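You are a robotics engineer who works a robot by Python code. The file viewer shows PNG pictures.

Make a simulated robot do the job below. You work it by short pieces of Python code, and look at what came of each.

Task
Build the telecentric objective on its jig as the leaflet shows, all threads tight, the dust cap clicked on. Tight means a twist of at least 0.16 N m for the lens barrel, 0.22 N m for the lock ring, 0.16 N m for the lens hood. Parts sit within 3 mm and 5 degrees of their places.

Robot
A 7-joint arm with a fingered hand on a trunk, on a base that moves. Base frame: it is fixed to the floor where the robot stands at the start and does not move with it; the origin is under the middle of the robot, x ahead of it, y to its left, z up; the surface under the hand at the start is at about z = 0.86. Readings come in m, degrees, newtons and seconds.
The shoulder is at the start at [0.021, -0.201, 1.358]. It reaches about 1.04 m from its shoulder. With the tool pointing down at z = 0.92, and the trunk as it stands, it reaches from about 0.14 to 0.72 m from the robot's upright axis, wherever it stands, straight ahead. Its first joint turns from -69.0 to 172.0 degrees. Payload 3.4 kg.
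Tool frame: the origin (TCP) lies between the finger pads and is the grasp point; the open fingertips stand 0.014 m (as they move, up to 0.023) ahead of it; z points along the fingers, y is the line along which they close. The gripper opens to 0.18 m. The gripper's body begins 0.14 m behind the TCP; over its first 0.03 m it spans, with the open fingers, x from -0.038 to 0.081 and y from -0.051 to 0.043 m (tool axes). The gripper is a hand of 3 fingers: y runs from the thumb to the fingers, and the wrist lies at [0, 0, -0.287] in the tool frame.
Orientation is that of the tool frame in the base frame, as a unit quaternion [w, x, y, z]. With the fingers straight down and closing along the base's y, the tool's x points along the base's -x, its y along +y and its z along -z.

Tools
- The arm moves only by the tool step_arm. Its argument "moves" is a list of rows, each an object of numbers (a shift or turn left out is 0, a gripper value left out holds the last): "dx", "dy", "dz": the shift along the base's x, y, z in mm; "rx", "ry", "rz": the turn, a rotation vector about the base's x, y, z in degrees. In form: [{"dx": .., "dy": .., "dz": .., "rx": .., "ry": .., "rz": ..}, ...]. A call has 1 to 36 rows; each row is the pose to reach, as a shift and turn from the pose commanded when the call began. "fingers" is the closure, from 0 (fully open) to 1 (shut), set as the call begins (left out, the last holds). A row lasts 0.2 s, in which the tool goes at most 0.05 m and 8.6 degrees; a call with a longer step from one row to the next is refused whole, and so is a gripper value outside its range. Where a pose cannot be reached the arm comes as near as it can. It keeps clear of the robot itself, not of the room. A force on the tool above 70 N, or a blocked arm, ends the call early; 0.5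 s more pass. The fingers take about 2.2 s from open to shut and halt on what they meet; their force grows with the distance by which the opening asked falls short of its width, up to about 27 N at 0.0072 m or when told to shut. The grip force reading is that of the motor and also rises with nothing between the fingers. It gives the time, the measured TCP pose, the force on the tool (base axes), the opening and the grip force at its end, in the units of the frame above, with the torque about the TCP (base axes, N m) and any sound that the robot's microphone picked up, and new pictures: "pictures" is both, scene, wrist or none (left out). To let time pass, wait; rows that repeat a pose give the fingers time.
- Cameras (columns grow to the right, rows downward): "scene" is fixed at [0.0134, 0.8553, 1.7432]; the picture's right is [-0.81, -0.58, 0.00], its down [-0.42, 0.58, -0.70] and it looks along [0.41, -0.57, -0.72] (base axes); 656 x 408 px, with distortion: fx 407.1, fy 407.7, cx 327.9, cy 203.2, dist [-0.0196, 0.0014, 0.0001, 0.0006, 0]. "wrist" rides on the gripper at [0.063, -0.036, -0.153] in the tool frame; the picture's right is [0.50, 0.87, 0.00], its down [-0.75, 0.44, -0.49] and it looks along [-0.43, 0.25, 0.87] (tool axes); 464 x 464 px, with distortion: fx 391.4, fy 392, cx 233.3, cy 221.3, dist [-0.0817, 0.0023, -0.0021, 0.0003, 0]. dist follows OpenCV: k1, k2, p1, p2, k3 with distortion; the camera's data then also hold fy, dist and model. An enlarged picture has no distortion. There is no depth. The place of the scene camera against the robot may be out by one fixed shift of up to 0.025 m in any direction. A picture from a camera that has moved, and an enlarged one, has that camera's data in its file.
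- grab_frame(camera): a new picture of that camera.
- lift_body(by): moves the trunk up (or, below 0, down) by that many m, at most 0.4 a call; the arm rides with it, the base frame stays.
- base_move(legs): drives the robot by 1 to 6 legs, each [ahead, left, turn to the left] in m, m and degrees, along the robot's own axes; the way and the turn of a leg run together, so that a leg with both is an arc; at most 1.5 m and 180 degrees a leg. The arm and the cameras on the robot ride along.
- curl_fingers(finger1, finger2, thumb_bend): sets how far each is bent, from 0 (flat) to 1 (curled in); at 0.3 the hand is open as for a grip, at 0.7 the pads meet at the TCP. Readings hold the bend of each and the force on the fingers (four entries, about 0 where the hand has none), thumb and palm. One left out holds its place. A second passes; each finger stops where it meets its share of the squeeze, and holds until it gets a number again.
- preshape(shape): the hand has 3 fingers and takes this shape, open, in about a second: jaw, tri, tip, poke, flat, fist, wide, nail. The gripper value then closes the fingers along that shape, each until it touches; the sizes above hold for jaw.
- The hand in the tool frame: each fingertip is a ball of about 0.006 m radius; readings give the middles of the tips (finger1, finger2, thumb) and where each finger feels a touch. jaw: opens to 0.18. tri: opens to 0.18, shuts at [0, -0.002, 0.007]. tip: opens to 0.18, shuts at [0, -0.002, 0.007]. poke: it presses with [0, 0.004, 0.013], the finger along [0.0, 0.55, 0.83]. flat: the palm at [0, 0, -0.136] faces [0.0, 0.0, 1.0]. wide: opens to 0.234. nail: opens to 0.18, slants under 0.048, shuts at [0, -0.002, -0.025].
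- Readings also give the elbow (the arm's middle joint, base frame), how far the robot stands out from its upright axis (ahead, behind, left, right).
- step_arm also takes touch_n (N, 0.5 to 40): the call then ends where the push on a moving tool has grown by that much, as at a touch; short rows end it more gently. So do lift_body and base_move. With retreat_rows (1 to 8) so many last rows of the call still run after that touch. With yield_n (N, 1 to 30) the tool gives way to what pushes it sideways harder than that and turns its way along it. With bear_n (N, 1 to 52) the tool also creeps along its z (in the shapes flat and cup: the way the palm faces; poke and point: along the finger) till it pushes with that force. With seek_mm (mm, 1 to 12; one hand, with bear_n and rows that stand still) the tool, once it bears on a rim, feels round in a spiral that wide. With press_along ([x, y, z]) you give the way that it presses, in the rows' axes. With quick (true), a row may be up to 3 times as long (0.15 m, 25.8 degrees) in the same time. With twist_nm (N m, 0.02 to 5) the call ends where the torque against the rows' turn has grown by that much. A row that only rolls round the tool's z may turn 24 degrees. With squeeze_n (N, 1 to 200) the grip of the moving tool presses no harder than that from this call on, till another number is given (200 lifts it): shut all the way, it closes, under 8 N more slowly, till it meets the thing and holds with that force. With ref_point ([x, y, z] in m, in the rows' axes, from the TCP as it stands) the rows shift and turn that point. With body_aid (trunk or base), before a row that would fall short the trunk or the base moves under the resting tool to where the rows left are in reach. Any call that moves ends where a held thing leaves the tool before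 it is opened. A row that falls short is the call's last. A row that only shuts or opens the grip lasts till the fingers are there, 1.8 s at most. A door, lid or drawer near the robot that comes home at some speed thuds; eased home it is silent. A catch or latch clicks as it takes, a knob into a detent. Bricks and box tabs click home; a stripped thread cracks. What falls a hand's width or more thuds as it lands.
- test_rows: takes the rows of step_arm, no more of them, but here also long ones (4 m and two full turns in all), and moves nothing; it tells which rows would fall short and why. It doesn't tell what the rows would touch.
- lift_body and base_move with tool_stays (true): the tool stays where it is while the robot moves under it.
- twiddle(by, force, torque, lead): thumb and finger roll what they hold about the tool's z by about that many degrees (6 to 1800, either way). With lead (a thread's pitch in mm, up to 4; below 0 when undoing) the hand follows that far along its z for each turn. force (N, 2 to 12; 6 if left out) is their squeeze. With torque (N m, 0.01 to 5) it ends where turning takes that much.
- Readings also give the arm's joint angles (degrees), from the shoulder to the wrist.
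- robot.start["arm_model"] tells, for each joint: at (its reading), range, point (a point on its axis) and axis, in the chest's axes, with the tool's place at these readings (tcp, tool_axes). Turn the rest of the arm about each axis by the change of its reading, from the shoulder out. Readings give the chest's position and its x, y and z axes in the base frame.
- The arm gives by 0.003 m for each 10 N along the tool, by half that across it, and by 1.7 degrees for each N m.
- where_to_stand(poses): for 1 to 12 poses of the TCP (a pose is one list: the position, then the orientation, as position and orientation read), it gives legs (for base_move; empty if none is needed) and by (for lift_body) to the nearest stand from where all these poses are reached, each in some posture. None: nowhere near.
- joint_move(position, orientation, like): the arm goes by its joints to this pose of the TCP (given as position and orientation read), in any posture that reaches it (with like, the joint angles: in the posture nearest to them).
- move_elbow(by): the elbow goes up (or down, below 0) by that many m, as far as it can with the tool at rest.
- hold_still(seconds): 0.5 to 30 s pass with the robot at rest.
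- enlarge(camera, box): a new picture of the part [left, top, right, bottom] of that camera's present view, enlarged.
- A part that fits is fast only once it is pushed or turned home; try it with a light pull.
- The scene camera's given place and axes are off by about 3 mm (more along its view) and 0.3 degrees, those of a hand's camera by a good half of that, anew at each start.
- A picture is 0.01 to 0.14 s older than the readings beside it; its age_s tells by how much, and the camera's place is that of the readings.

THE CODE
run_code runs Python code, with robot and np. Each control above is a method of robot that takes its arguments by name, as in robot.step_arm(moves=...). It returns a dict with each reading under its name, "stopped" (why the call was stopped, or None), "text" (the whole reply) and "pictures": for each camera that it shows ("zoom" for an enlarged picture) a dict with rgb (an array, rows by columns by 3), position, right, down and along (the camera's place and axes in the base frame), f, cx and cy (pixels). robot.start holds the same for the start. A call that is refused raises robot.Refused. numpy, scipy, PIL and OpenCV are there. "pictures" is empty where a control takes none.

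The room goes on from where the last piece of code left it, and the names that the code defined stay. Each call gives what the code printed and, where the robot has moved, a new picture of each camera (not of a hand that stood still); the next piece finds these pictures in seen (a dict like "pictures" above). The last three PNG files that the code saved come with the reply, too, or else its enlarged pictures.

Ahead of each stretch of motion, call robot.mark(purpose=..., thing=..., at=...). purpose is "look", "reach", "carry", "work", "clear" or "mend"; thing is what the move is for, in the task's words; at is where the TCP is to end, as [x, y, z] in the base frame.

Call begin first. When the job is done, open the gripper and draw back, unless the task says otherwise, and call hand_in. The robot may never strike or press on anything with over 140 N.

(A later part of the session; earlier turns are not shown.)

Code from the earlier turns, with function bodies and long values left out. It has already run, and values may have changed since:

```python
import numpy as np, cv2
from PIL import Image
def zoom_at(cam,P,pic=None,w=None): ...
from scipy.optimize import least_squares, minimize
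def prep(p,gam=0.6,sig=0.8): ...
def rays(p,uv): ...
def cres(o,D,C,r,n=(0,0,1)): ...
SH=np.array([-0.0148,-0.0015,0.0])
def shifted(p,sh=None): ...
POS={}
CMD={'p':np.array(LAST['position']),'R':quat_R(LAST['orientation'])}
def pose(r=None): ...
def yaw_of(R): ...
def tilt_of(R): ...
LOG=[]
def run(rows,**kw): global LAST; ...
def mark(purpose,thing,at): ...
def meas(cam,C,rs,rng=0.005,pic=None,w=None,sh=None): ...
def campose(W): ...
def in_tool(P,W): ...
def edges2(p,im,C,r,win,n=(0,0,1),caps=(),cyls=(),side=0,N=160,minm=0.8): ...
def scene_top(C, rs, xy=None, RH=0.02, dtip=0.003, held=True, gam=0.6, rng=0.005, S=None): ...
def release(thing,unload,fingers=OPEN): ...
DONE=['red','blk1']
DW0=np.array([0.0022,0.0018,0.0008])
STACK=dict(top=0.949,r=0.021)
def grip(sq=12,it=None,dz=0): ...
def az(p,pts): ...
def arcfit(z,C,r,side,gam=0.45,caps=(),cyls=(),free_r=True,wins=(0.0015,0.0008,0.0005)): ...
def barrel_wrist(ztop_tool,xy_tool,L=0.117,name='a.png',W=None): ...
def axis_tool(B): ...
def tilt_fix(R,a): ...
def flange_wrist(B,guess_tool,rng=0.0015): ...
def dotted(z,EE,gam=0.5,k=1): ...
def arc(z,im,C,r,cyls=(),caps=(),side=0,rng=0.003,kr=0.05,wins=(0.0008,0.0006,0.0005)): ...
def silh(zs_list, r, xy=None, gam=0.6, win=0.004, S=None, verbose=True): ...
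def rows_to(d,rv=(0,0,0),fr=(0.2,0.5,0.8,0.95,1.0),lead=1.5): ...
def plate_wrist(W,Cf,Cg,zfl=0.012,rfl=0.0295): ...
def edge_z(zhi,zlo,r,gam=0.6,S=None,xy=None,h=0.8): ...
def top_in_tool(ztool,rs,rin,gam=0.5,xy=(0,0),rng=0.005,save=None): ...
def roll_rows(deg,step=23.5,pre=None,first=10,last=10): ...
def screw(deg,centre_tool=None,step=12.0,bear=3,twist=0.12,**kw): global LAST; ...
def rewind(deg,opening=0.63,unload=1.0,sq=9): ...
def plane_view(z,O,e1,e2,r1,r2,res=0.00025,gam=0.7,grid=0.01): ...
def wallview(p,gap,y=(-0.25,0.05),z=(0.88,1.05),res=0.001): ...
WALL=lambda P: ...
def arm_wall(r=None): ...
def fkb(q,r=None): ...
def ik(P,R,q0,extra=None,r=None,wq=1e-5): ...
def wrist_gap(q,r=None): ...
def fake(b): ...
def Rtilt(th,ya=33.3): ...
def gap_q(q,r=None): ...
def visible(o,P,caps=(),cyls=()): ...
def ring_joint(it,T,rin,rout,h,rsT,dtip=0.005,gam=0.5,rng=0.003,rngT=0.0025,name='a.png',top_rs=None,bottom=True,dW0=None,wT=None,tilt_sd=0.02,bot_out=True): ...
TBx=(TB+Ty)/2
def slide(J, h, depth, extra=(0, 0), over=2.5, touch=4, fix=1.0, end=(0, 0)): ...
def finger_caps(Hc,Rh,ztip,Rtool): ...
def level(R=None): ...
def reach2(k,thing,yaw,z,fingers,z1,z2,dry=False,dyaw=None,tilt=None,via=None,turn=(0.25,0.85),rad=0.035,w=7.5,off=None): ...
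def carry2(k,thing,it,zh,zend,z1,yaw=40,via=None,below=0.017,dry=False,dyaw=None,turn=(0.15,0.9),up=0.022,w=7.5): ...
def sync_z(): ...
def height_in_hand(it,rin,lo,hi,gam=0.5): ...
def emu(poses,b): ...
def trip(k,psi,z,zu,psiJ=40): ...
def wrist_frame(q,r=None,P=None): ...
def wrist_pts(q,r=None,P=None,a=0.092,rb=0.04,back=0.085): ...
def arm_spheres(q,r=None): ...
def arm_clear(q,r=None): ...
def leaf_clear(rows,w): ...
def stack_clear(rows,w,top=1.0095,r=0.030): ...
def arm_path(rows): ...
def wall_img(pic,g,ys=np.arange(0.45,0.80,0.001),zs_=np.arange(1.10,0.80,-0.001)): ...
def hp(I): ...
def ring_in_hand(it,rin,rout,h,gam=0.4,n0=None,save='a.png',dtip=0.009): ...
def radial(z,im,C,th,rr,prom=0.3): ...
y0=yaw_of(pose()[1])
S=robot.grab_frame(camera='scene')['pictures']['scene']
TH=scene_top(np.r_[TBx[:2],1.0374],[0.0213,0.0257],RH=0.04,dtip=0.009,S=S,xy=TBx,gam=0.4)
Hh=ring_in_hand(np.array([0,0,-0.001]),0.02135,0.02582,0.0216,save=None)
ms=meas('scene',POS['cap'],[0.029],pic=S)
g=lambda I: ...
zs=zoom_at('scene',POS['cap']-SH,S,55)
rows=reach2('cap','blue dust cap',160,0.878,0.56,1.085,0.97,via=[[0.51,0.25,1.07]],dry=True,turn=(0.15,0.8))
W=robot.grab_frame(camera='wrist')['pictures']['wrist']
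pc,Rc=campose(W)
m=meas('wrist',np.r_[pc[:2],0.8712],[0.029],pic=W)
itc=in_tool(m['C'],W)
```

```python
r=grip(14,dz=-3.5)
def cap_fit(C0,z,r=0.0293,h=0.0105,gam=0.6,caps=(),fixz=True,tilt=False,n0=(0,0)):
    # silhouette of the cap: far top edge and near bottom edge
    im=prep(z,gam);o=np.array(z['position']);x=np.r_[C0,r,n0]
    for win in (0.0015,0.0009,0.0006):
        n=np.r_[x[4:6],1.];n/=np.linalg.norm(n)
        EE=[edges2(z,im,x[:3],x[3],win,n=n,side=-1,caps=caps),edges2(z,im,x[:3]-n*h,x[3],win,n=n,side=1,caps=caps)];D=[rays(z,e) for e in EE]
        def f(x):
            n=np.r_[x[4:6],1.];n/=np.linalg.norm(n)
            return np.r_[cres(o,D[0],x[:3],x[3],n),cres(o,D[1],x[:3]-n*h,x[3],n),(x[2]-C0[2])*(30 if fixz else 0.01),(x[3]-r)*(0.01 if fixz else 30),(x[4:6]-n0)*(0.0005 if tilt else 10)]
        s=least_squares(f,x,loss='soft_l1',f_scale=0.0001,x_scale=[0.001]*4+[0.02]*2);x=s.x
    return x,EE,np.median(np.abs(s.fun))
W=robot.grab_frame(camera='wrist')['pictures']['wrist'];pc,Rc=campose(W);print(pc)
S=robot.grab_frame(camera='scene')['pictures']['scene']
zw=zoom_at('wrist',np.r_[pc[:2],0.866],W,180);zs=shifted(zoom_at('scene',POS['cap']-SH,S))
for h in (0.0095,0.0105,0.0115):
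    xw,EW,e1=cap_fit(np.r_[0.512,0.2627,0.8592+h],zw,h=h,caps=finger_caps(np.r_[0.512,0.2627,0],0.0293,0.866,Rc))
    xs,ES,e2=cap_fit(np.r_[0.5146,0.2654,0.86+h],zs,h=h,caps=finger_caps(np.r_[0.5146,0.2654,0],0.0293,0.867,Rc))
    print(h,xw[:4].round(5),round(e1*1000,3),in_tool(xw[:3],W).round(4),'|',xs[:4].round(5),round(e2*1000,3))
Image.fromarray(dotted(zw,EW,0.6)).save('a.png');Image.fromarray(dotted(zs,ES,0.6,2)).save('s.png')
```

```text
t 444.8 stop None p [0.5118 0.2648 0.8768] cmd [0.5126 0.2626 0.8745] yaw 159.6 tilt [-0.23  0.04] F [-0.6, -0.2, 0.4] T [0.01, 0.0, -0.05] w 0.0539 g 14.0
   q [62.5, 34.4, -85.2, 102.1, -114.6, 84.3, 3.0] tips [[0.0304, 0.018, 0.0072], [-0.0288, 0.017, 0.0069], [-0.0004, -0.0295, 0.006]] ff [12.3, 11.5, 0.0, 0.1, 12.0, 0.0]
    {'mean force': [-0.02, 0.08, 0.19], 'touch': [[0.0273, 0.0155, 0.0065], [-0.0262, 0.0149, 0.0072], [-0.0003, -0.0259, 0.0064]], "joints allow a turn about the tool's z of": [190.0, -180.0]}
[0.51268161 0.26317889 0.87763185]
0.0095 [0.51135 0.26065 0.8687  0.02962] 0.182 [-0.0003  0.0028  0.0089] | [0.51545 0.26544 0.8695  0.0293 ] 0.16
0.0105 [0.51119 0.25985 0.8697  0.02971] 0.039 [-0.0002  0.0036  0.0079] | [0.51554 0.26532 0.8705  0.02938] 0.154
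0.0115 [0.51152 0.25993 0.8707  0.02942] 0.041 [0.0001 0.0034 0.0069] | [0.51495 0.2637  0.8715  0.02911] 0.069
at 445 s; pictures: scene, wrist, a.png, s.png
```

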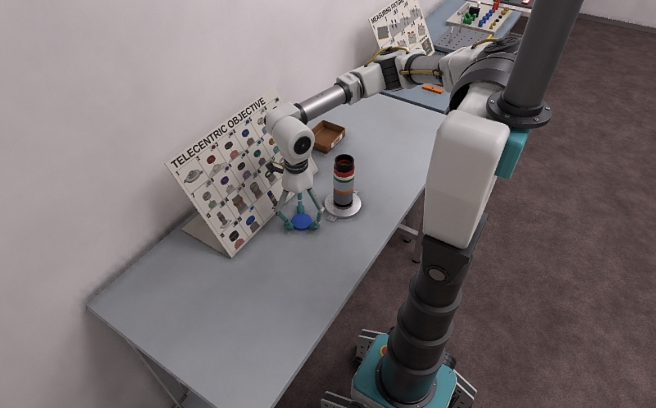

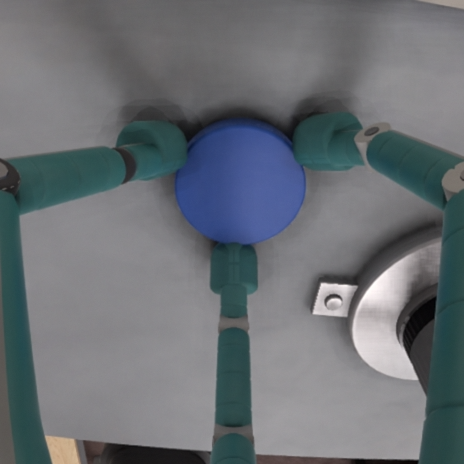

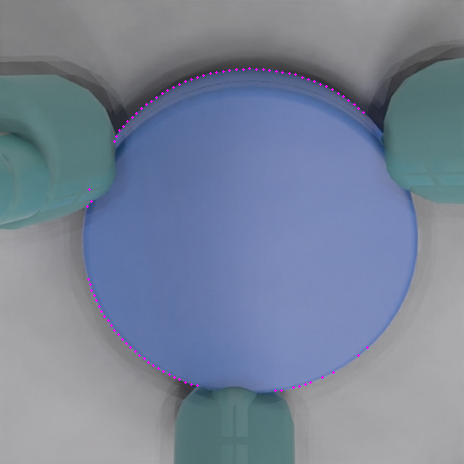

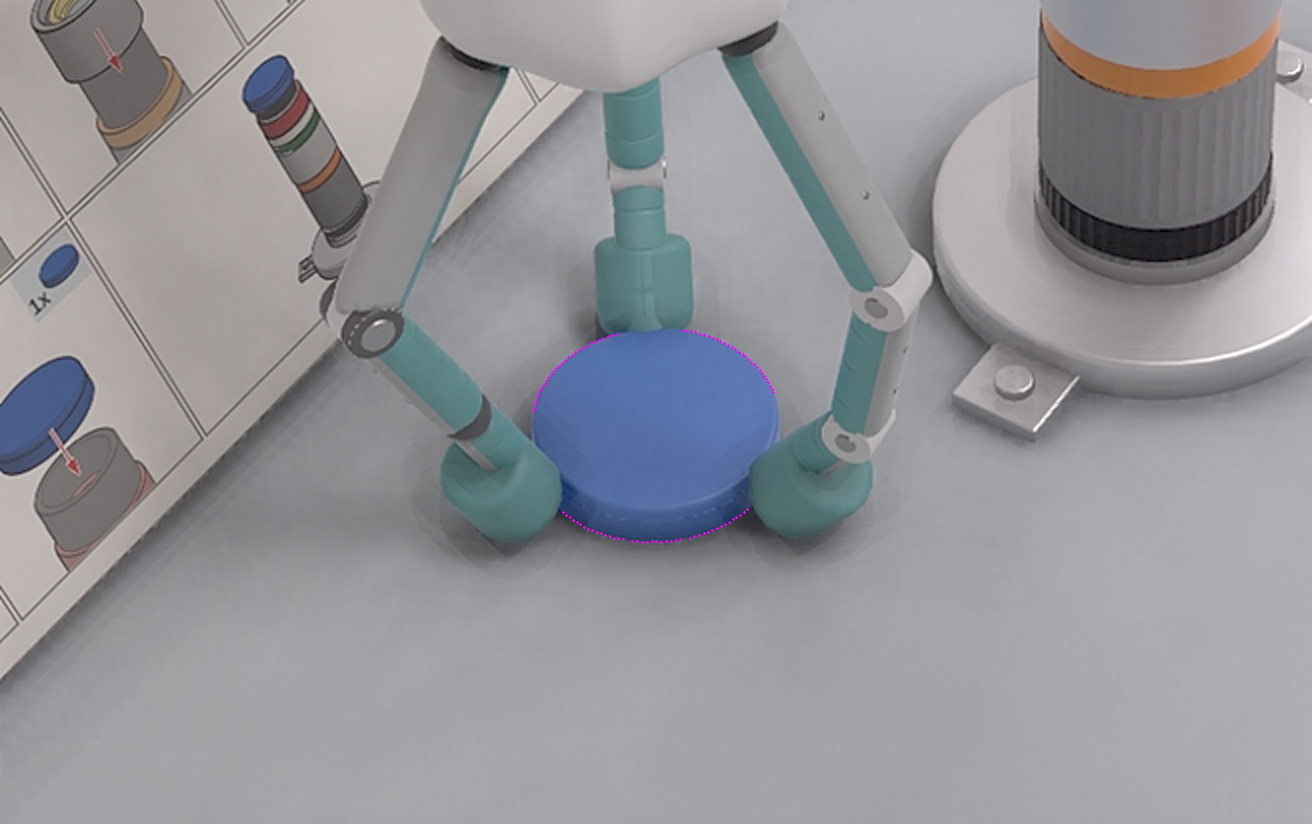

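```python
itc=np.array([0.0001,0.0033,0.0074])
rows=carry2('cap','blue dust cap',itc,1.074,1.048,0.96,yaw=160,via=[[0.508,0.245,1.085]],below=0.02,dry=True,up=0.016)
for a in rows: print((CMD['p']+np.array([a['dx'],a['dy'],a['dz']])/1000).round(3),end=' ')
print(stack_clear(rows,0.058,top=1.0385,r=0.027))
r=carry2('cap','blue dust cap',itc,1.074,1.048,0.96,yaw=160,via=[[0.508,0.245,1.085]],below=0.02,up=0.016)
W=robot.grab_frame(camera='wrist')['pictures']['wrist'];pc,Rc=campose(W);print(pc,tilt_of(Rc))
S=robot.grab_frame(camera='scene')['pictures']['scene']
Cw=pc+Rc.apply(itc);zw=zoom_at('wrist',Cw-[0,0,0.02],W,200);zs=shifted(zoom_at('scene',Cw+DW0-[0,0,0.015]-SH,S))
xw,EW,e1=cap_fit(Cw,zw,r=0.0294,h=0.0115,caps=finger_caps(Cw,0.0293,Cw[2]-0.003,Rc))
xs,ES,e2=cap_fit(Cw+[0.003,0.0028,0.001],zs,r=0.0291,h=0.0115,caps=finger_caps(Cw+[0.003,0.0028,0.001],0.0293,Cw[2]-0.002,Rc))
print(xw[:4].round(5),round(e1*1000,3),in_tool(xw[:3],W).round(4),'|',xs[:4].round(5),round(e2*1000,3))
Image.fromarray(dotted(zw,EW,0.5,2)).save('a.png');Image.fromarray(dotted(zs,ES,0.6,2)).save('s.png')
```

```text
clear mm [(29, 'stack'), (42, 'leaflet'), (54, 'jig')] rows 12
[0.513 0.263 0.884] [0.513 0.263 0.906] [0.513 0.262 0.941] [0.512 0.26  0.98 ] [0.51  0.254 1.019] [0.509 0.248 1.058] [0.498 0.225 1.084] [0.482 0.19  1.088] [0.469 0.162 1.089] [0.459 0.142 1.087] [0.456 0.136 1.078] [0.456 0.136 1.074] {'f0': 20, 'f1': 21, 'f2': 22, 'body': 68, 'cam': 138}
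clear mm [(29, 'stack'), (42, 'leaflet'), (54, 'jig')] rows 12
t 447.7 stop None p [0.4555 0.1374 1.0769] cmd [0.4562 0.1355 1.074 ] yaw 159.5 tilt [-0.23  0.04] F [-0.2, 0.0, -1.2] T [0.0, -0.01, 0.03] w 0.0538 g 14.0
   q [75.1, 57.7, -72.8, 126.5, -93.9, 98.5, 2.3] tips [[0.0304, 0.018, 0.0072], [-0.0276, 0.0169, 0.0072], [-0.0004, -0.0295, 0.006]] ff [13.7, 13.0, 0.0, 0.0, 12.6, 0.0]
    {'touch': [[0.0267, 0.0162, 0.0068], [-0.0247, 0.0144, 0.0073], [0.0004, -0.0268, 0.0078]], "joints allow a turn about the tool's z of": [170.0, -170.0]}
[0.45738096 0.13656949 1.07804655] [-0.10533445 -0.06745352]
[0.45648 0.13319 1.07065 0.02953] 0.03 [0.0003 0.0035 0.0074] | [0.4596  0.13642 1.07165 0.02926] 0.063
at 448 s; pictures: scene, wrist, a.png, s.png
```

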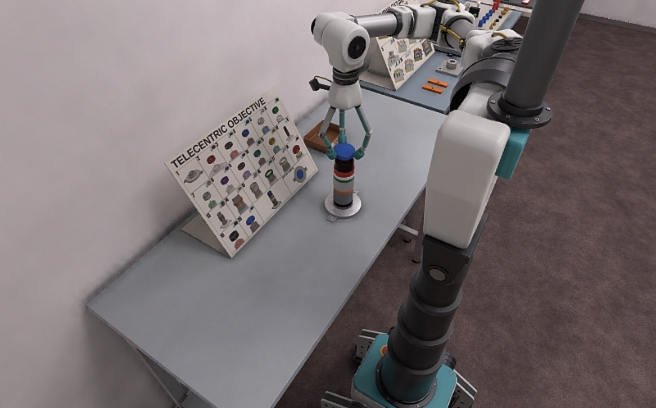

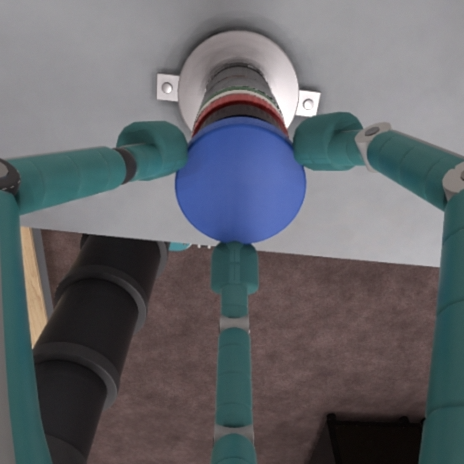

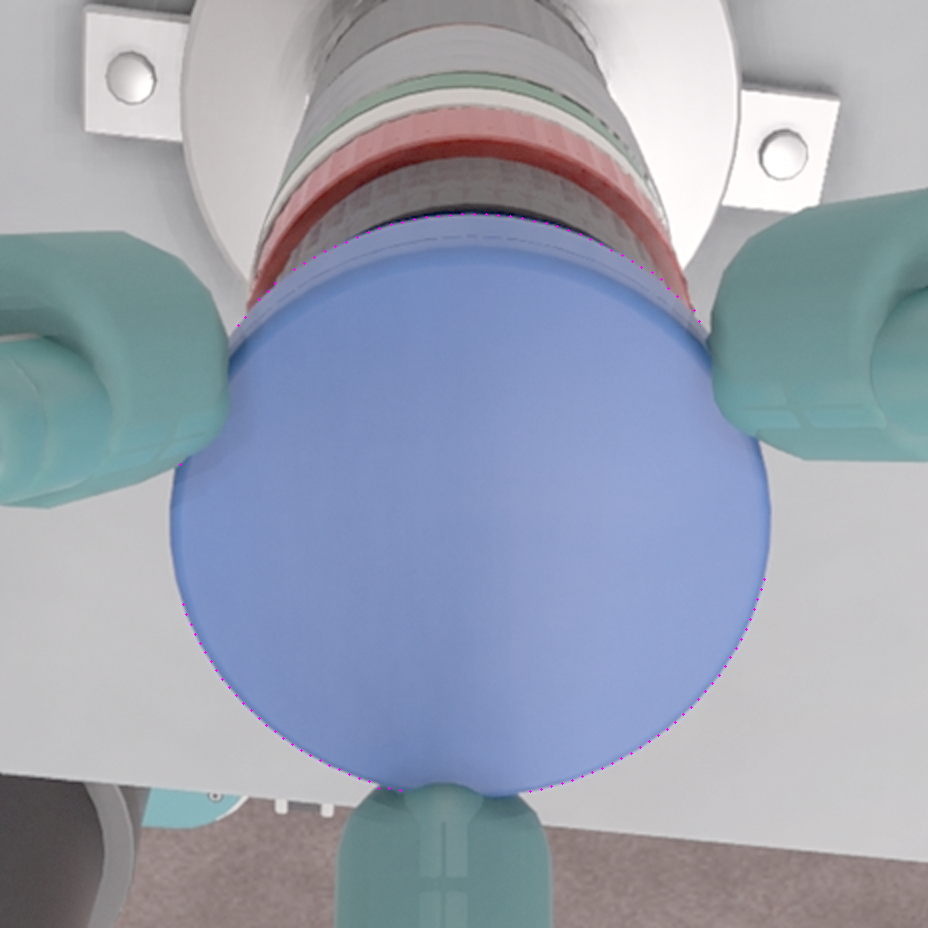

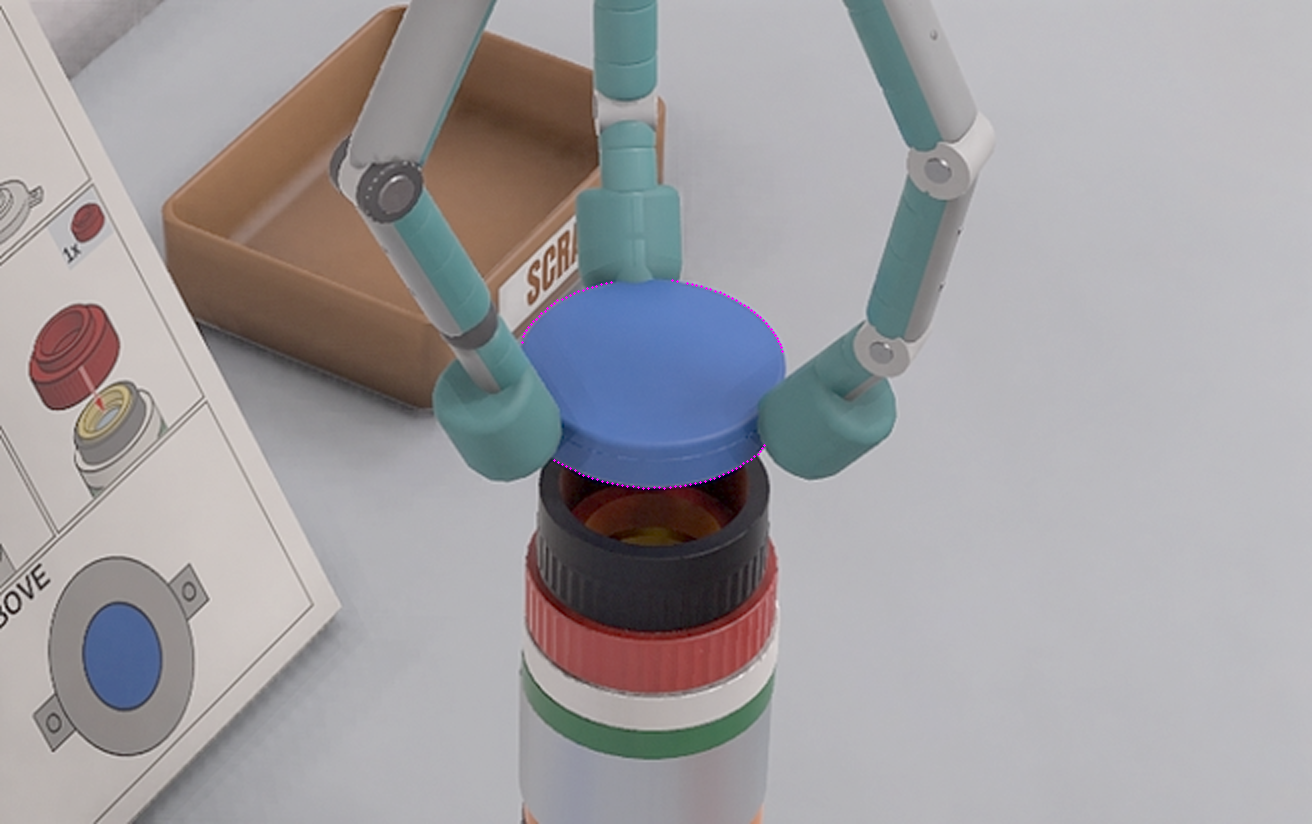

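```python
oW=np.array(W['position']);zt=zoom_at('wrist',np.array([0.455,0.133,1.012]),W,130);imt=prep(zt,0.5)
dz0=-0.001
specs=[(1.0372,0.0258,1.0),(1.0153,0.0259,0.6),(1.015,0.0288,1.0),(1.0,0.0288,0.6)]
x=np.array([0.4553,0.1331]+[s[1] for s in specs]);Cc=xw[:3]
for win in (0.0012,0.0008,0.0005):
    EE=[edges2(zt,imt,np.r_[x[:2],s[0]+dz0],x[2+i],win,side=1,caps=finger_caps(Cc,0.0293,Cc[2]-0.003,Rc),cyls=[(Cc,0.0297,Cc[2]-0.0115,Cc[2],-1)],N=360) for i,s in enumerate(specs)];D=[rays(zt,e) if len(e) else np.zeros((0,3)) for e in EE]
    s_=least_squares(lambda x:np.concatenate([s[2]*cres(oW,d,np.r_[x[:2],s[0]+dz0],x[2+i]) for i,(s,d) in enumerate(zip(specs,D))]+[(x[2:]-[s[1] for s in specs])*3]),x,loss='cauchy',f_scale=0.0001,x_scale=0.001);x=s_.x
print(x.round(5),[len(e) for e in EE]);Image.fromarray(dotted(zt,EE,0.5,2)).save('a.png')
relw=(xw[:2]-x[:2])*1000;aw=np.arctan2(oW[1]-x[1],oW[0]-x[0]);uw=np.array([np.cos(aw),np.sin(aw)]);vw=np.array([-uw[1],uw[0]])
TH=scene_top(np.r_[TBx[:2],1.0372],[0.0213,0.0257],RH=0.04,dtip=0.009,S=S,xy=TBx,gam=0.4,held=False) if False else TH
oS=np.array(zs['position']);as_=np.arctan2(oS[1]-TH[1],oS[0]-TH[0]);us=np.array([np.cos(as_),np.sin(as_)]);vs=np.array([-us[1],us[0]]);rels=(xs[:2]-TH[:2])*1000
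print('wrist rel',relw.round(2),'along',(relw@uw).round(2),'side',(relw@vw).round(2),np.degrees(aw).round(),'| scene rel',rels.round(2),'along',(rels@us).round(2),'side',(rels@vs).round(2),np.degrees(as_).round())
kw_=np.linalg.norm(oW[:2]-xw[:2])/(oW[2]-xw[2]);ks=np.linalg.norm(oS[:2]-xs[:2])/(oS[2]-xs[2])
A=np.array([[*vw,0],[*uw,-kw_],[*vs,0],[*us,-ks]]);b=np.array([relw@vw,relw@uw,rels@vs,rels@us]);wt=np.array([1,0.6,1,0.7])
sol=np.linalg.lstsq(A*wt[:,None],b*wt,rcond=None)[0];print('offset, dz',sol.round(2),'res',(A@sol-b).round(2))
xw2,_,e1=cap_fit(xw[:3],zw,r=0.0294,h=0.0115,caps=finger_caps(Cw,0.0293,Cw[2]-0.003,Rc),tilt=True);xs2,_,e2=cap_fit(xs[:3],zs,r=0.0291,h=0.0115,caps=finger_caps(xs[:3],0.0293,Cw[2]-0.002,Rc),tilt=True);print(np.degrees(xw2[4:]).round(2),np.degrees(xs2[4:]).round(2))
```

```text
[0.45449 0.13195 0.0258  0.02662 0.02881 0.02964] [0, 128, 145, 149]
wrist rel [1.99 1.25] along 2.22 side 0.78 13.0 | scene rel [1.55 0.7 ] along -0.24 side -1.68 123.0
offset, dz [1.59 1.02 0.09] res [-0.13 -0.48 -0.21  0.13]
[0.3  0.38] [-0.45  0.12]
at 448 s; pictures: a.png
```

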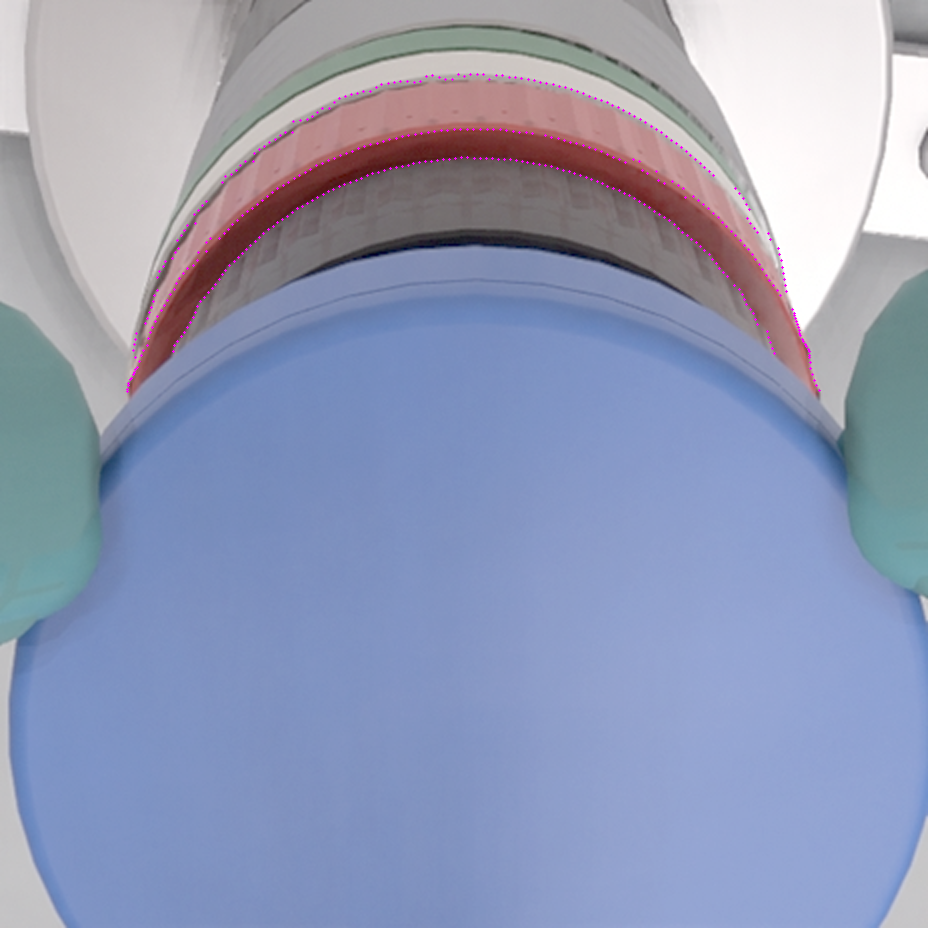

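```python
THd=TH.copy()
Jc=dict(H=THd+[0.0015,0.00095,0.0345],tilt=np.array([0.0,0.15]),Rt=Rc,inh=np.array([0.0003,0.0035,0.0074]));Jc['M']=Jc['H']-[0,0,0.0115];Jc['mouth']=Jc['M']-THd
r=slide(Jc,0.0115,8,over=1.0,touch=3)
def cap_now(zg,save='s.png'):
    S=robot.grab_frame(camera='scene')['pictures']['scene'];C=np.r_[THd[:2],zg];zs=shifted(zoom_at('scene',C-[0,0,0.012]-SH,S))
    x,ES,e=cap_fit(C,zs,r=0.0292,h=0.0115,caps=finger_caps(C,0.0293,zg-0.002,CMD['R']),tilt=True)
    o=np.array(zs['position']);u=(x[:3]-o)/(x[2]-o[2]);h=u[:2]/np.linalg.norm(u[:2]);t=((THd[:2]-x[:2])@h)/(u[:2]@h);Q=x[:3]+u*t
    print('cap top on axis z=%.4f side %.2f r %.2f tilt %s res %.3f'%(Q[2],(Q[:2]-THd[:2])@[-h[1],h[0]]*1000,x[3]*1000,np.degrees(x[4:]).round(1),e*1000))
    if save: Image.fromarray(dotted(zs,ES,0.6,2)).save(save)
    return Q
W=robot.grab_frame(camera='wrist')['pictures']['wrist'];pc,Rc=campose(W);print(pc)
Q=cap_now(pc[2]-0.0074+0.001)
```

```text
t 450.3 stop stopped in row 9: the force on the tool changed by as much as was asked; the commanded pose now lies on the row's line, as far along as the tool got p [0.4548 0.1375 1.0451] cmd [0.4548 0.1375 1.0451] yaw 159.5 tilt [-0.23  0.04] F [0.6, -0.9, 1.5] T [0.03, 0.02, -0.02] w 0.0529 g 14.2
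   q [72.0, 58.1, -74.3, 126.6, -97.6, 96.0, 1.8] tips [[0.0304, 0.018, 0.0072], [-0.0276, 0.0169, 0.0072], [0.0007, -0.0291, 0.0075]] ff [13.9, 12.5, 0.1, 0.0, 11.8, 0.0]
    {'touch': [[0.0269, 0.0164, 0.0073], [-0.0248, 0.0151, 0.0066], [0.0004, -0.0272, 0.0073]], "joints allow a turn about the tool's z of": [170.0, -170.0], 'stopped in row 9': "the force on the tool changed by as much as was asked; the commanded pose now lies on the row's line, as far along as the tool got"}
went 31.8 of 31.0
[0.45552476 0.13528858 1.04720841]
cap top on axis z=1.0414 side 0.04 r 29.14 tilt [-0.   0.4] res 0.057
at 450 s; pictures: scene, wrist, s.png
```

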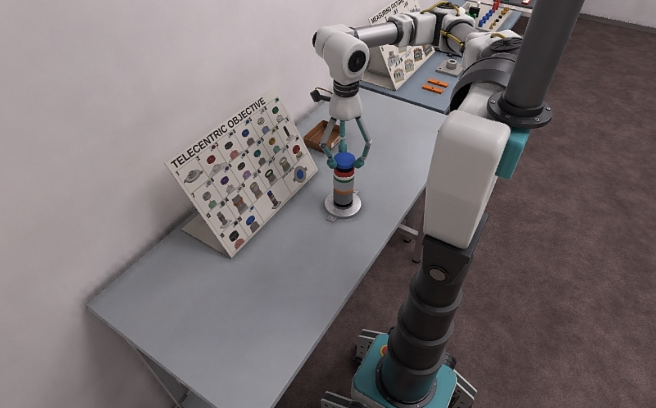

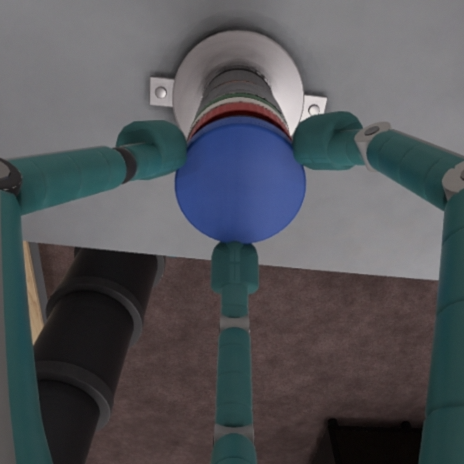

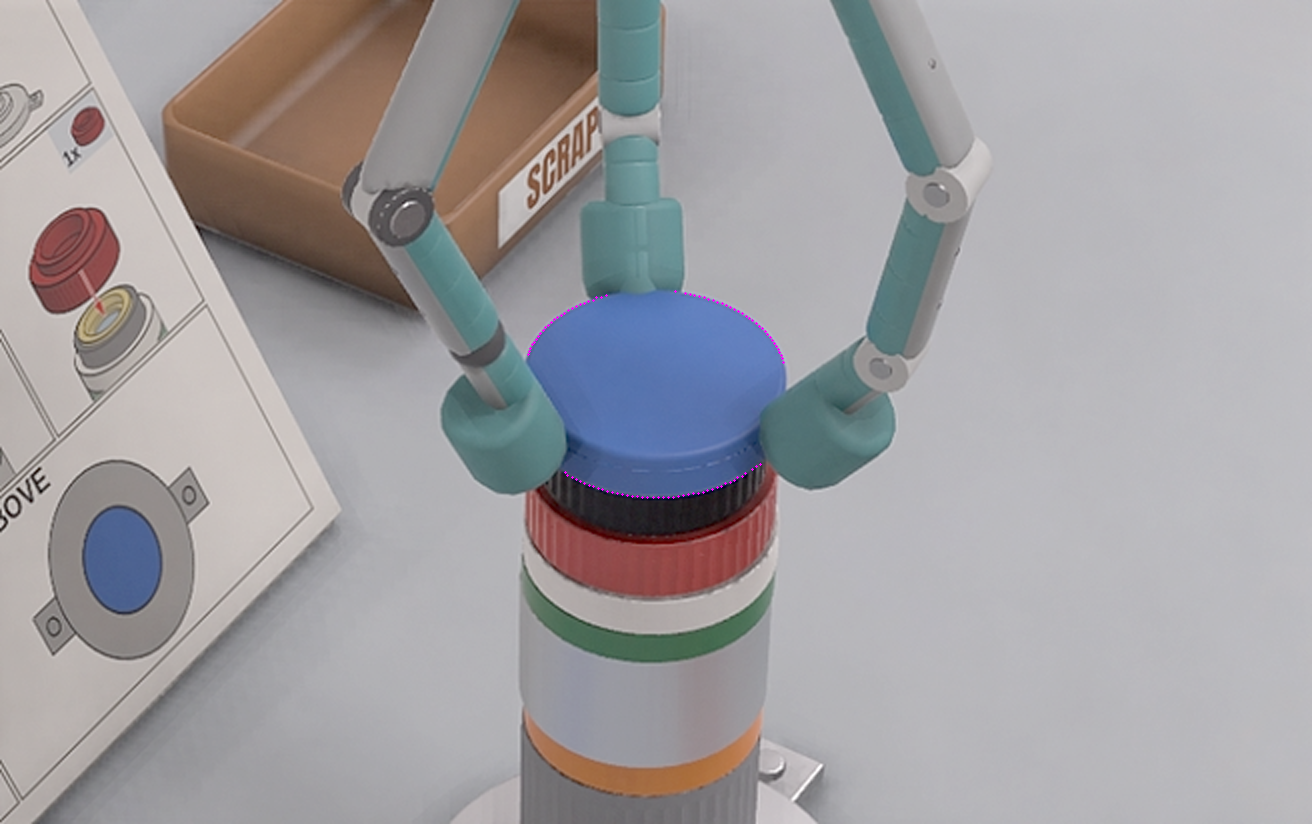

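```python
mark('work','blue dust cap',CMD['p']-[0,0,0.002])
zc0=CMD['p'][2];c_before=CMD['p'].copy();R_before=CMD['R']
r=run([dict()]+[dict(dz=-1.2*(i+1)) for i in range(8)],squeeze_n=22,touch_n=18)
print(r['text'])
Q=cap_now(1.0405)
```

```text
t 452.3 stop None p [0.4541 0.1366 1.042 ] cmd [0.4547 0.1345 1.0326] yaw 159.7 tilt [-0.09  0.13] F [0.9, -1.6, 14.1] T [0.04, 0.01, 0.04] w 0.0533 g 21.6
   q [71.4, 58.3, -74.5, 126.4, -98.2, 95.4, 1.4] tips [[0.0304, 0.018, 0.0072], [-0.0269, 0.017, 0.0062], [0.0, -0.029, 0.0055]] ff [24.0, 21.2, 0.1, 0.1, 20.9, 0.0]
    {'touch': [[0.0272, 0.0166, 0.0062], [-0.0245, 0.0164, 0.0059], [0.001, -0.0261, 0.0059]], "joints allow a turn about the tool's z of": [170.0, -170.0], 'heard': 'snap'}
t: 452.3
position: [0.4541, 0.1366, 1.042]
orientation: [-0.001, 0.984, -0.176, -0.001]
wrist_force: [0.9, -1.6, 14.1]
torque: [0.04, 0.01, 0.04]
gripper_width: 0.0533
grasp_force: 21.6
shape: jaw
bend: [0.57, 0.59, 0.59]
finger forces: [24.0, 21.2, 0.1, 0.1, 20.9, 0.0]
fingertips: [[0.0304, 0.018, 0.0072], [-0.0269, 0.017, 0.0062], [0.0, -0.029, 0.0055]]
touch: [[0.0272, 0.0166, 0.0062], [-0.0245, 0.0164, 0.0059], [0.001, -0.0261, 0.0059]]
joint angles: [71.4, 58.3, -74.5, 126.4, -98.2, 95.4, 1.4]
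elbow: [0.3703, -0.2036, 1.3004]
joints allow a turn about the tool's z of: [170.0, -170.0]
trunk travel left (down, up): [-0.473, 0.069]
robot x, y, heading: [0.0889, 0.2867, 4.6]
stands out: [0.461, 0.282, 0.271, 0.591]
chest position: [0.0923, 0.2812, 1.3678]
chest axes: [[0.9968, 0.0798, -0.0038], [-0.0798, 0.9968, 0.0043], [0.0041, -0.004, 1.0]]
heard: snap
cap top on axis z=1.0406 side -0.00 r 29.08 tilt [-0.1  0.2] res 0.051
at 452 s; pictures: scene, wrist, s.png
```

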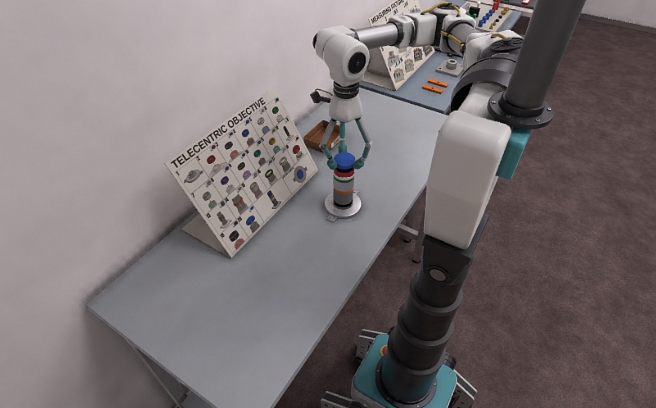

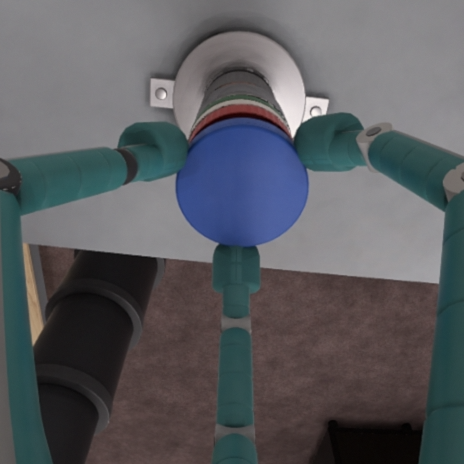

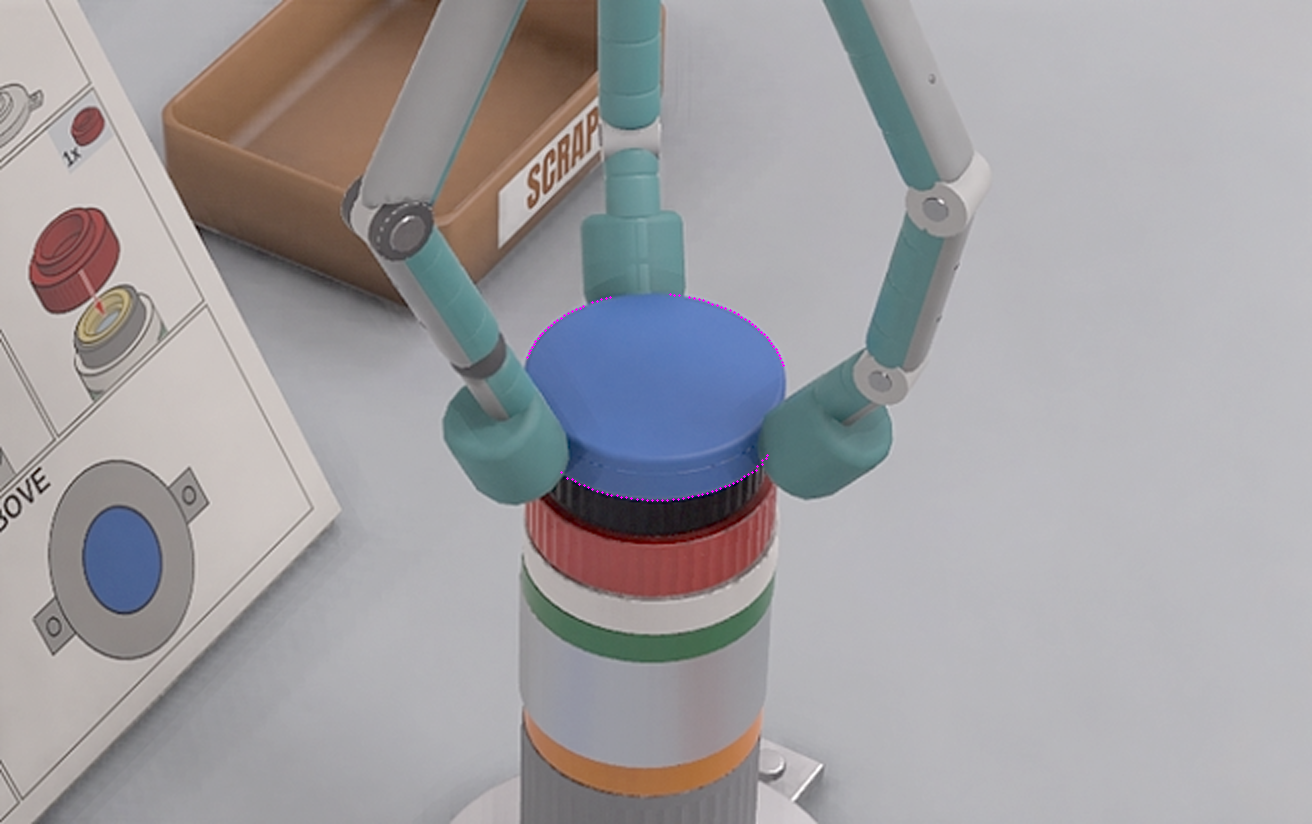

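```python
r=run([dict(dz=1.5),dict(dz=3.2),dict(dz=4.6),dict(dz=4.6),dict(dz=4.6)],squeeze_n=14)
fz=r['mean force'][2] if 'mean force' in r else r['wrist_force'][2]
up=float(np.clip((fz+2.5)*0.36,0.5,2.5));print('fz',fz,'up',up)
r=run([dict(dz=up*0.6),dict(dz=up),dict(dz=up),dict(dz=up)])
Q=cap_now(1.0406)
```

```text
t 453.5 stop None p [0.4543 0.1376 1.042 ] cmd [0.4547 0.1345 1.0372] yaw 159.7 tilt [-0.23  0.04] F [-0.4, -1.6, 6.1] T [0.09, -0.01, 0.0] w 0.053 g 14.2
   q [71.5, 58.2, -74.4, 126.4, -98.0, 95.6, 1.5] tips [[0.0304, 0.018, 0.0072], [-0.0281, 0.0166, 0.0061], [-0.0004, -0.0293, 0.0074]] ff [15.8, 13.7, 0.0, 0.1, 12.4, 0.0]
    {'mean force': [-0.24, -1.43, 7.12], 'touch': [[0.027, 0.0174, 0.0055], [-0.025, 0.0153, 0.0058], [0.0005, -0.0263, 0.0066]], "joints allow a turn about the tool's z of": [170.0, -170.0]}
fz 7.12 up 2.5
t 454.7 stop None p [0.4548 0.1372 1.0424] cmd [0.4547 0.1345 1.0397] yaw 159.6 tilt [-0.32  0.17] F [-0.4, 0.0, 0.5] T [0.08, 0.02, 0.06] w 0.0533 g 13.8
   q [71.6, 58.2, -74.3, 126.5, -97.9, 95.7, 1.5] tips [[0.0304, 0.018, 0.0072], [-0.0281, 0.0166, 0.0061], [-0.0004, -0.0293, 0.0074]] ff [14.8, 12.9, 0.0, 0.0, 12.4, 0.0]
    {'mean force': [-0.67, -0.55, 0.83], 'touch': [[0.0272, 0.0161, 0.0064], [-0.0254, 0.0147, 0.0067], [0.0007, -0.0268, 0.007]], "joints allow a turn about the tool's z of": [170.0, -170.0]}
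cap top on axis z=1.0407 side -0.03 r 29.07 tilt [-0.   0.3] res 0.051
at 455 s; pictures: scene, wrist, s.png
```

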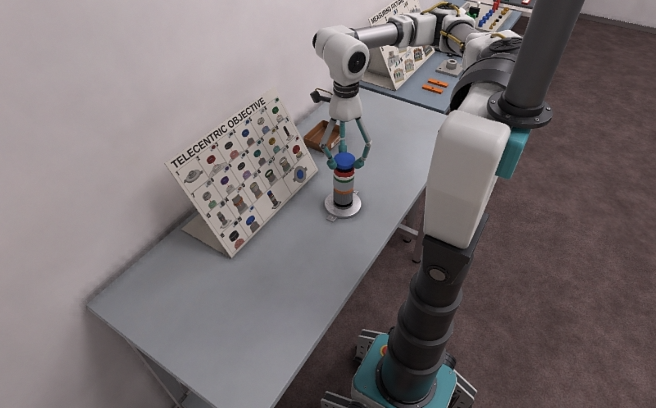

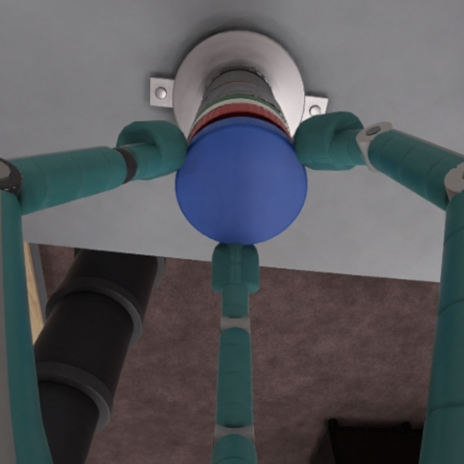

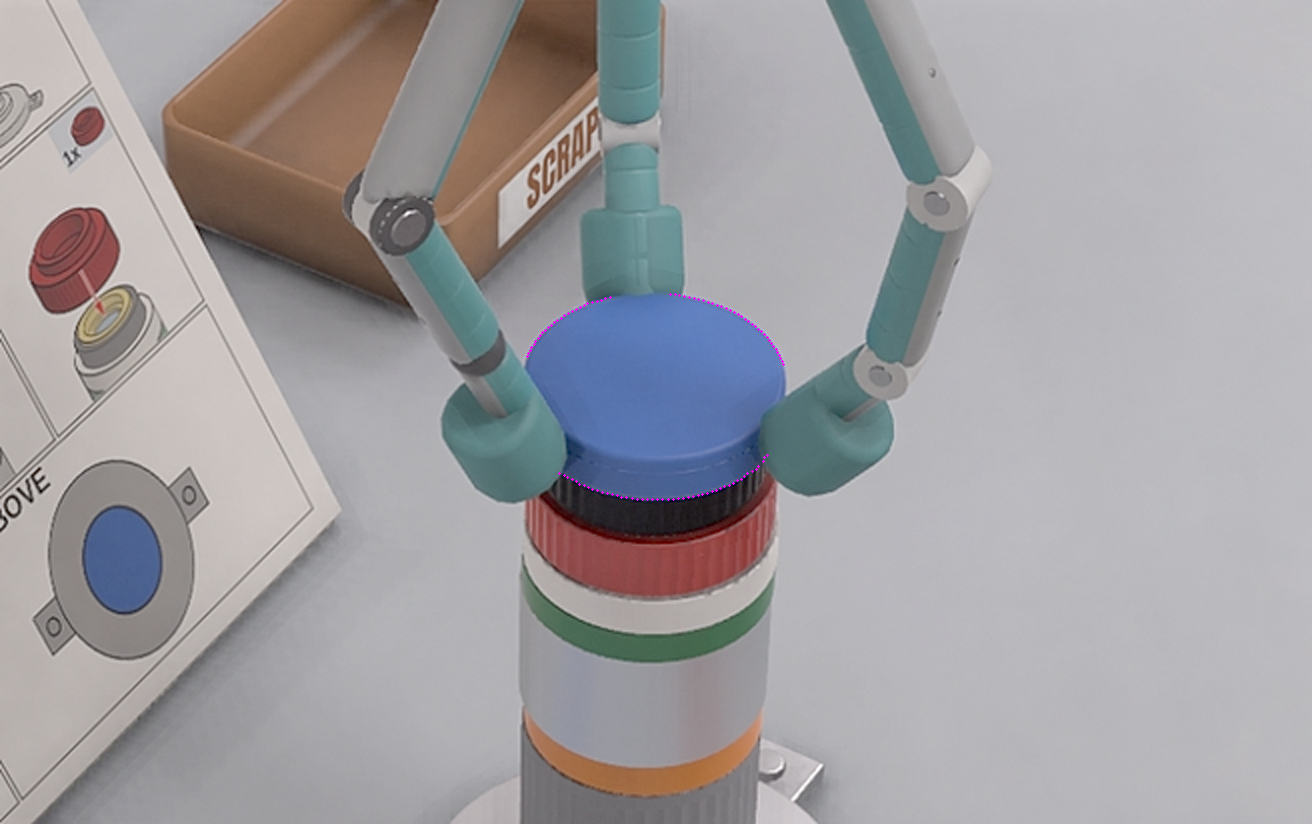

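```python
r=run([dict(dz=0.8),dict(dz=1.4),dict(dz=1.4),dict(dz=1.4),dict(dz=1.4)])
Q=cap_now(1.0406)
```

```text
t 455.8 stop None p [0.455  0.1367 1.0444] cmd [0.4547 0.1345 1.0411] yaw 159.6 tilt [-0.21  0.15] F [-0.4, -0.5, 0.0] T [0.07, 0.01, -0.02] w 0.0533 g 14.1
   q [71.7, 58.1, -74.3, 126.6, -97.8, 95.9, 1.7] tips [[0.0304, 0.018, 0.0072], [-0.0281, 0.0166, 0.0061], [0.0007, -0.0293, 0.0074]] ff [14.8, 12.6, 0.0, 0.0, 12.1, 0.0]
    {'mean force': [-0.14, -0.71, -0.35], 'touch': [[0.0269, 0.0164, 0.0071], [-0.0252, 0.0149, 0.0063], [0.0007, -0.0263, 0.0071]], "joints allow a turn about the tool's z of": [170.0, -170.0]}
cap top on axis z=1.0407 side -0.02 r 29.07 tilt [-0.   0.3] res 0.053
at 456 s; pictures: scene, wrist, s.png
```

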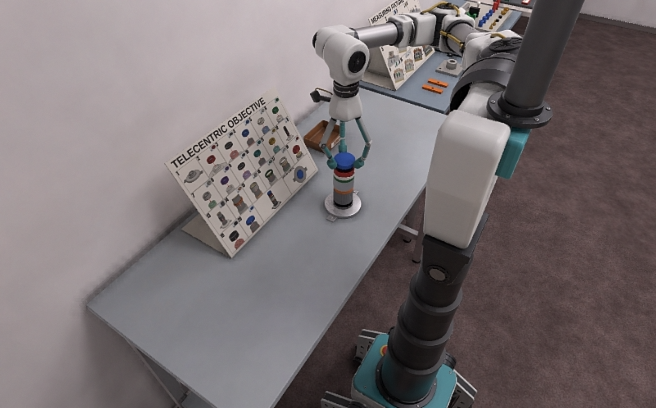

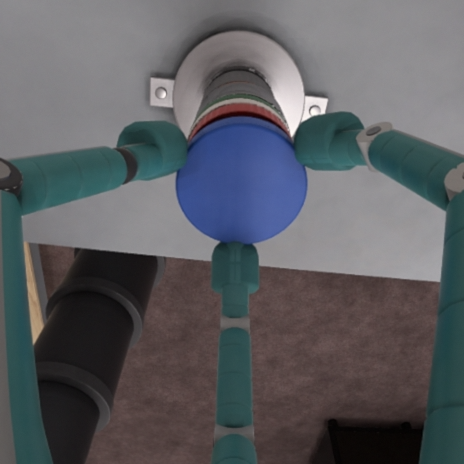

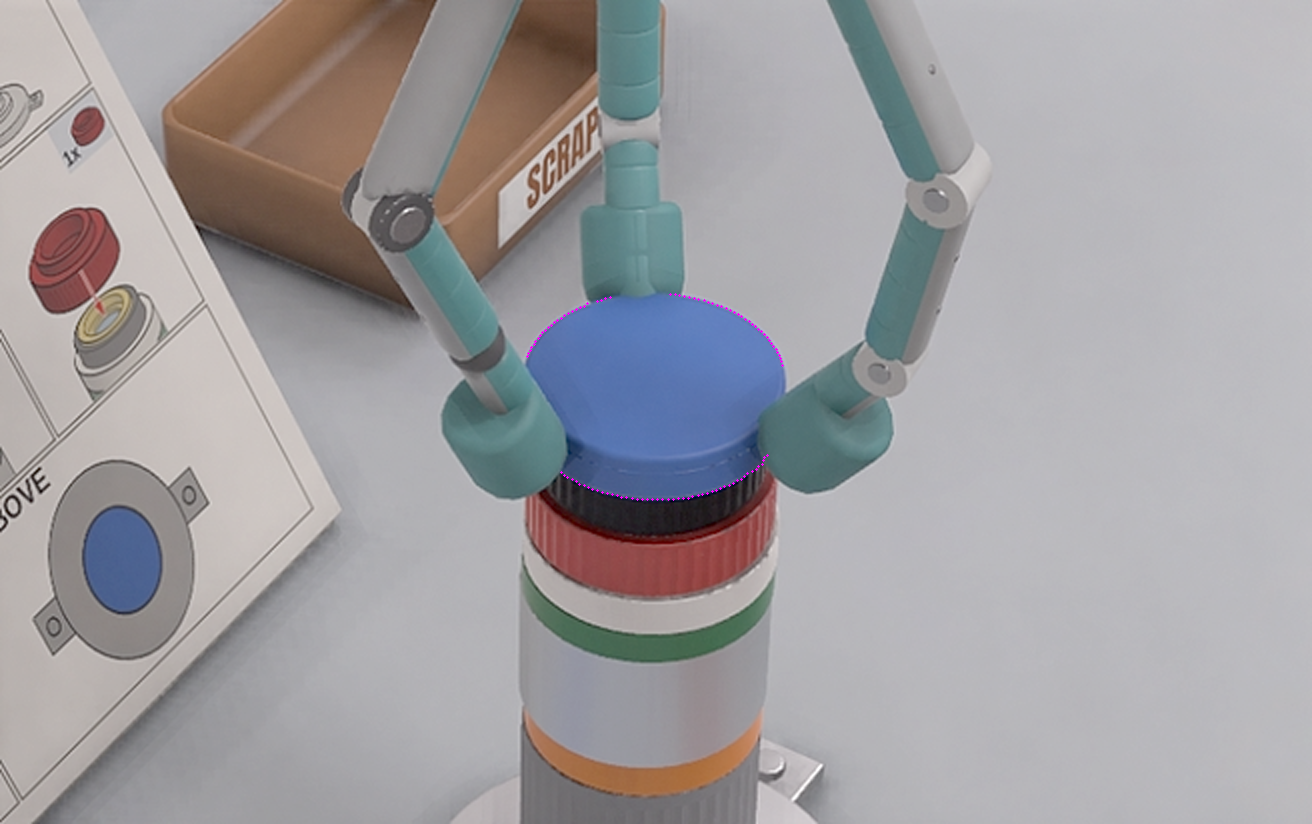

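```python
r=run([dict(dz=1.0),dict(dz=2.0),dict(dz=2.0),dict(dz=2.0),dict(dz=2.0)])
Q=cap_now(1.0406)
```

```text
t 456.9 stop None p [0.4538 0.1374 1.0455] cmd [0.4547 0.1345 1.0431] yaw 159.6 tilt [-0.21  0.15] F [0.7, -0.2, -4.8] T [0.09, 0.0, 0.02] w 0.053 g 13.9
   q [71.7, 58.2, -74.2, 126.7, -97.7, 95.9, 1.7] tips [[0.0304, 0.018, 0.0072], [-0.0281, 0.0166, 0.0061], [0.0, -0.0298, 0.0077]] ff [14.2, 11.2, 0.1, 0.0, 12.1, 0.0]
    {'mean force': [0.6, -0.06, -4.35], 'touch': [[0.0276, 0.016, 0.0074], [-0.025, 0.0152, 0.0067], [0.0002, -0.0263, 0.0069]], "joints allow a turn about the tool's z of": [170.0, -170.0]}
cap top on axis z=1.0407 side -0.00 r 29.06 tilt [-0.   0.3] res 0.055
at 457 s; pictures: scene, wrist, s.png
```

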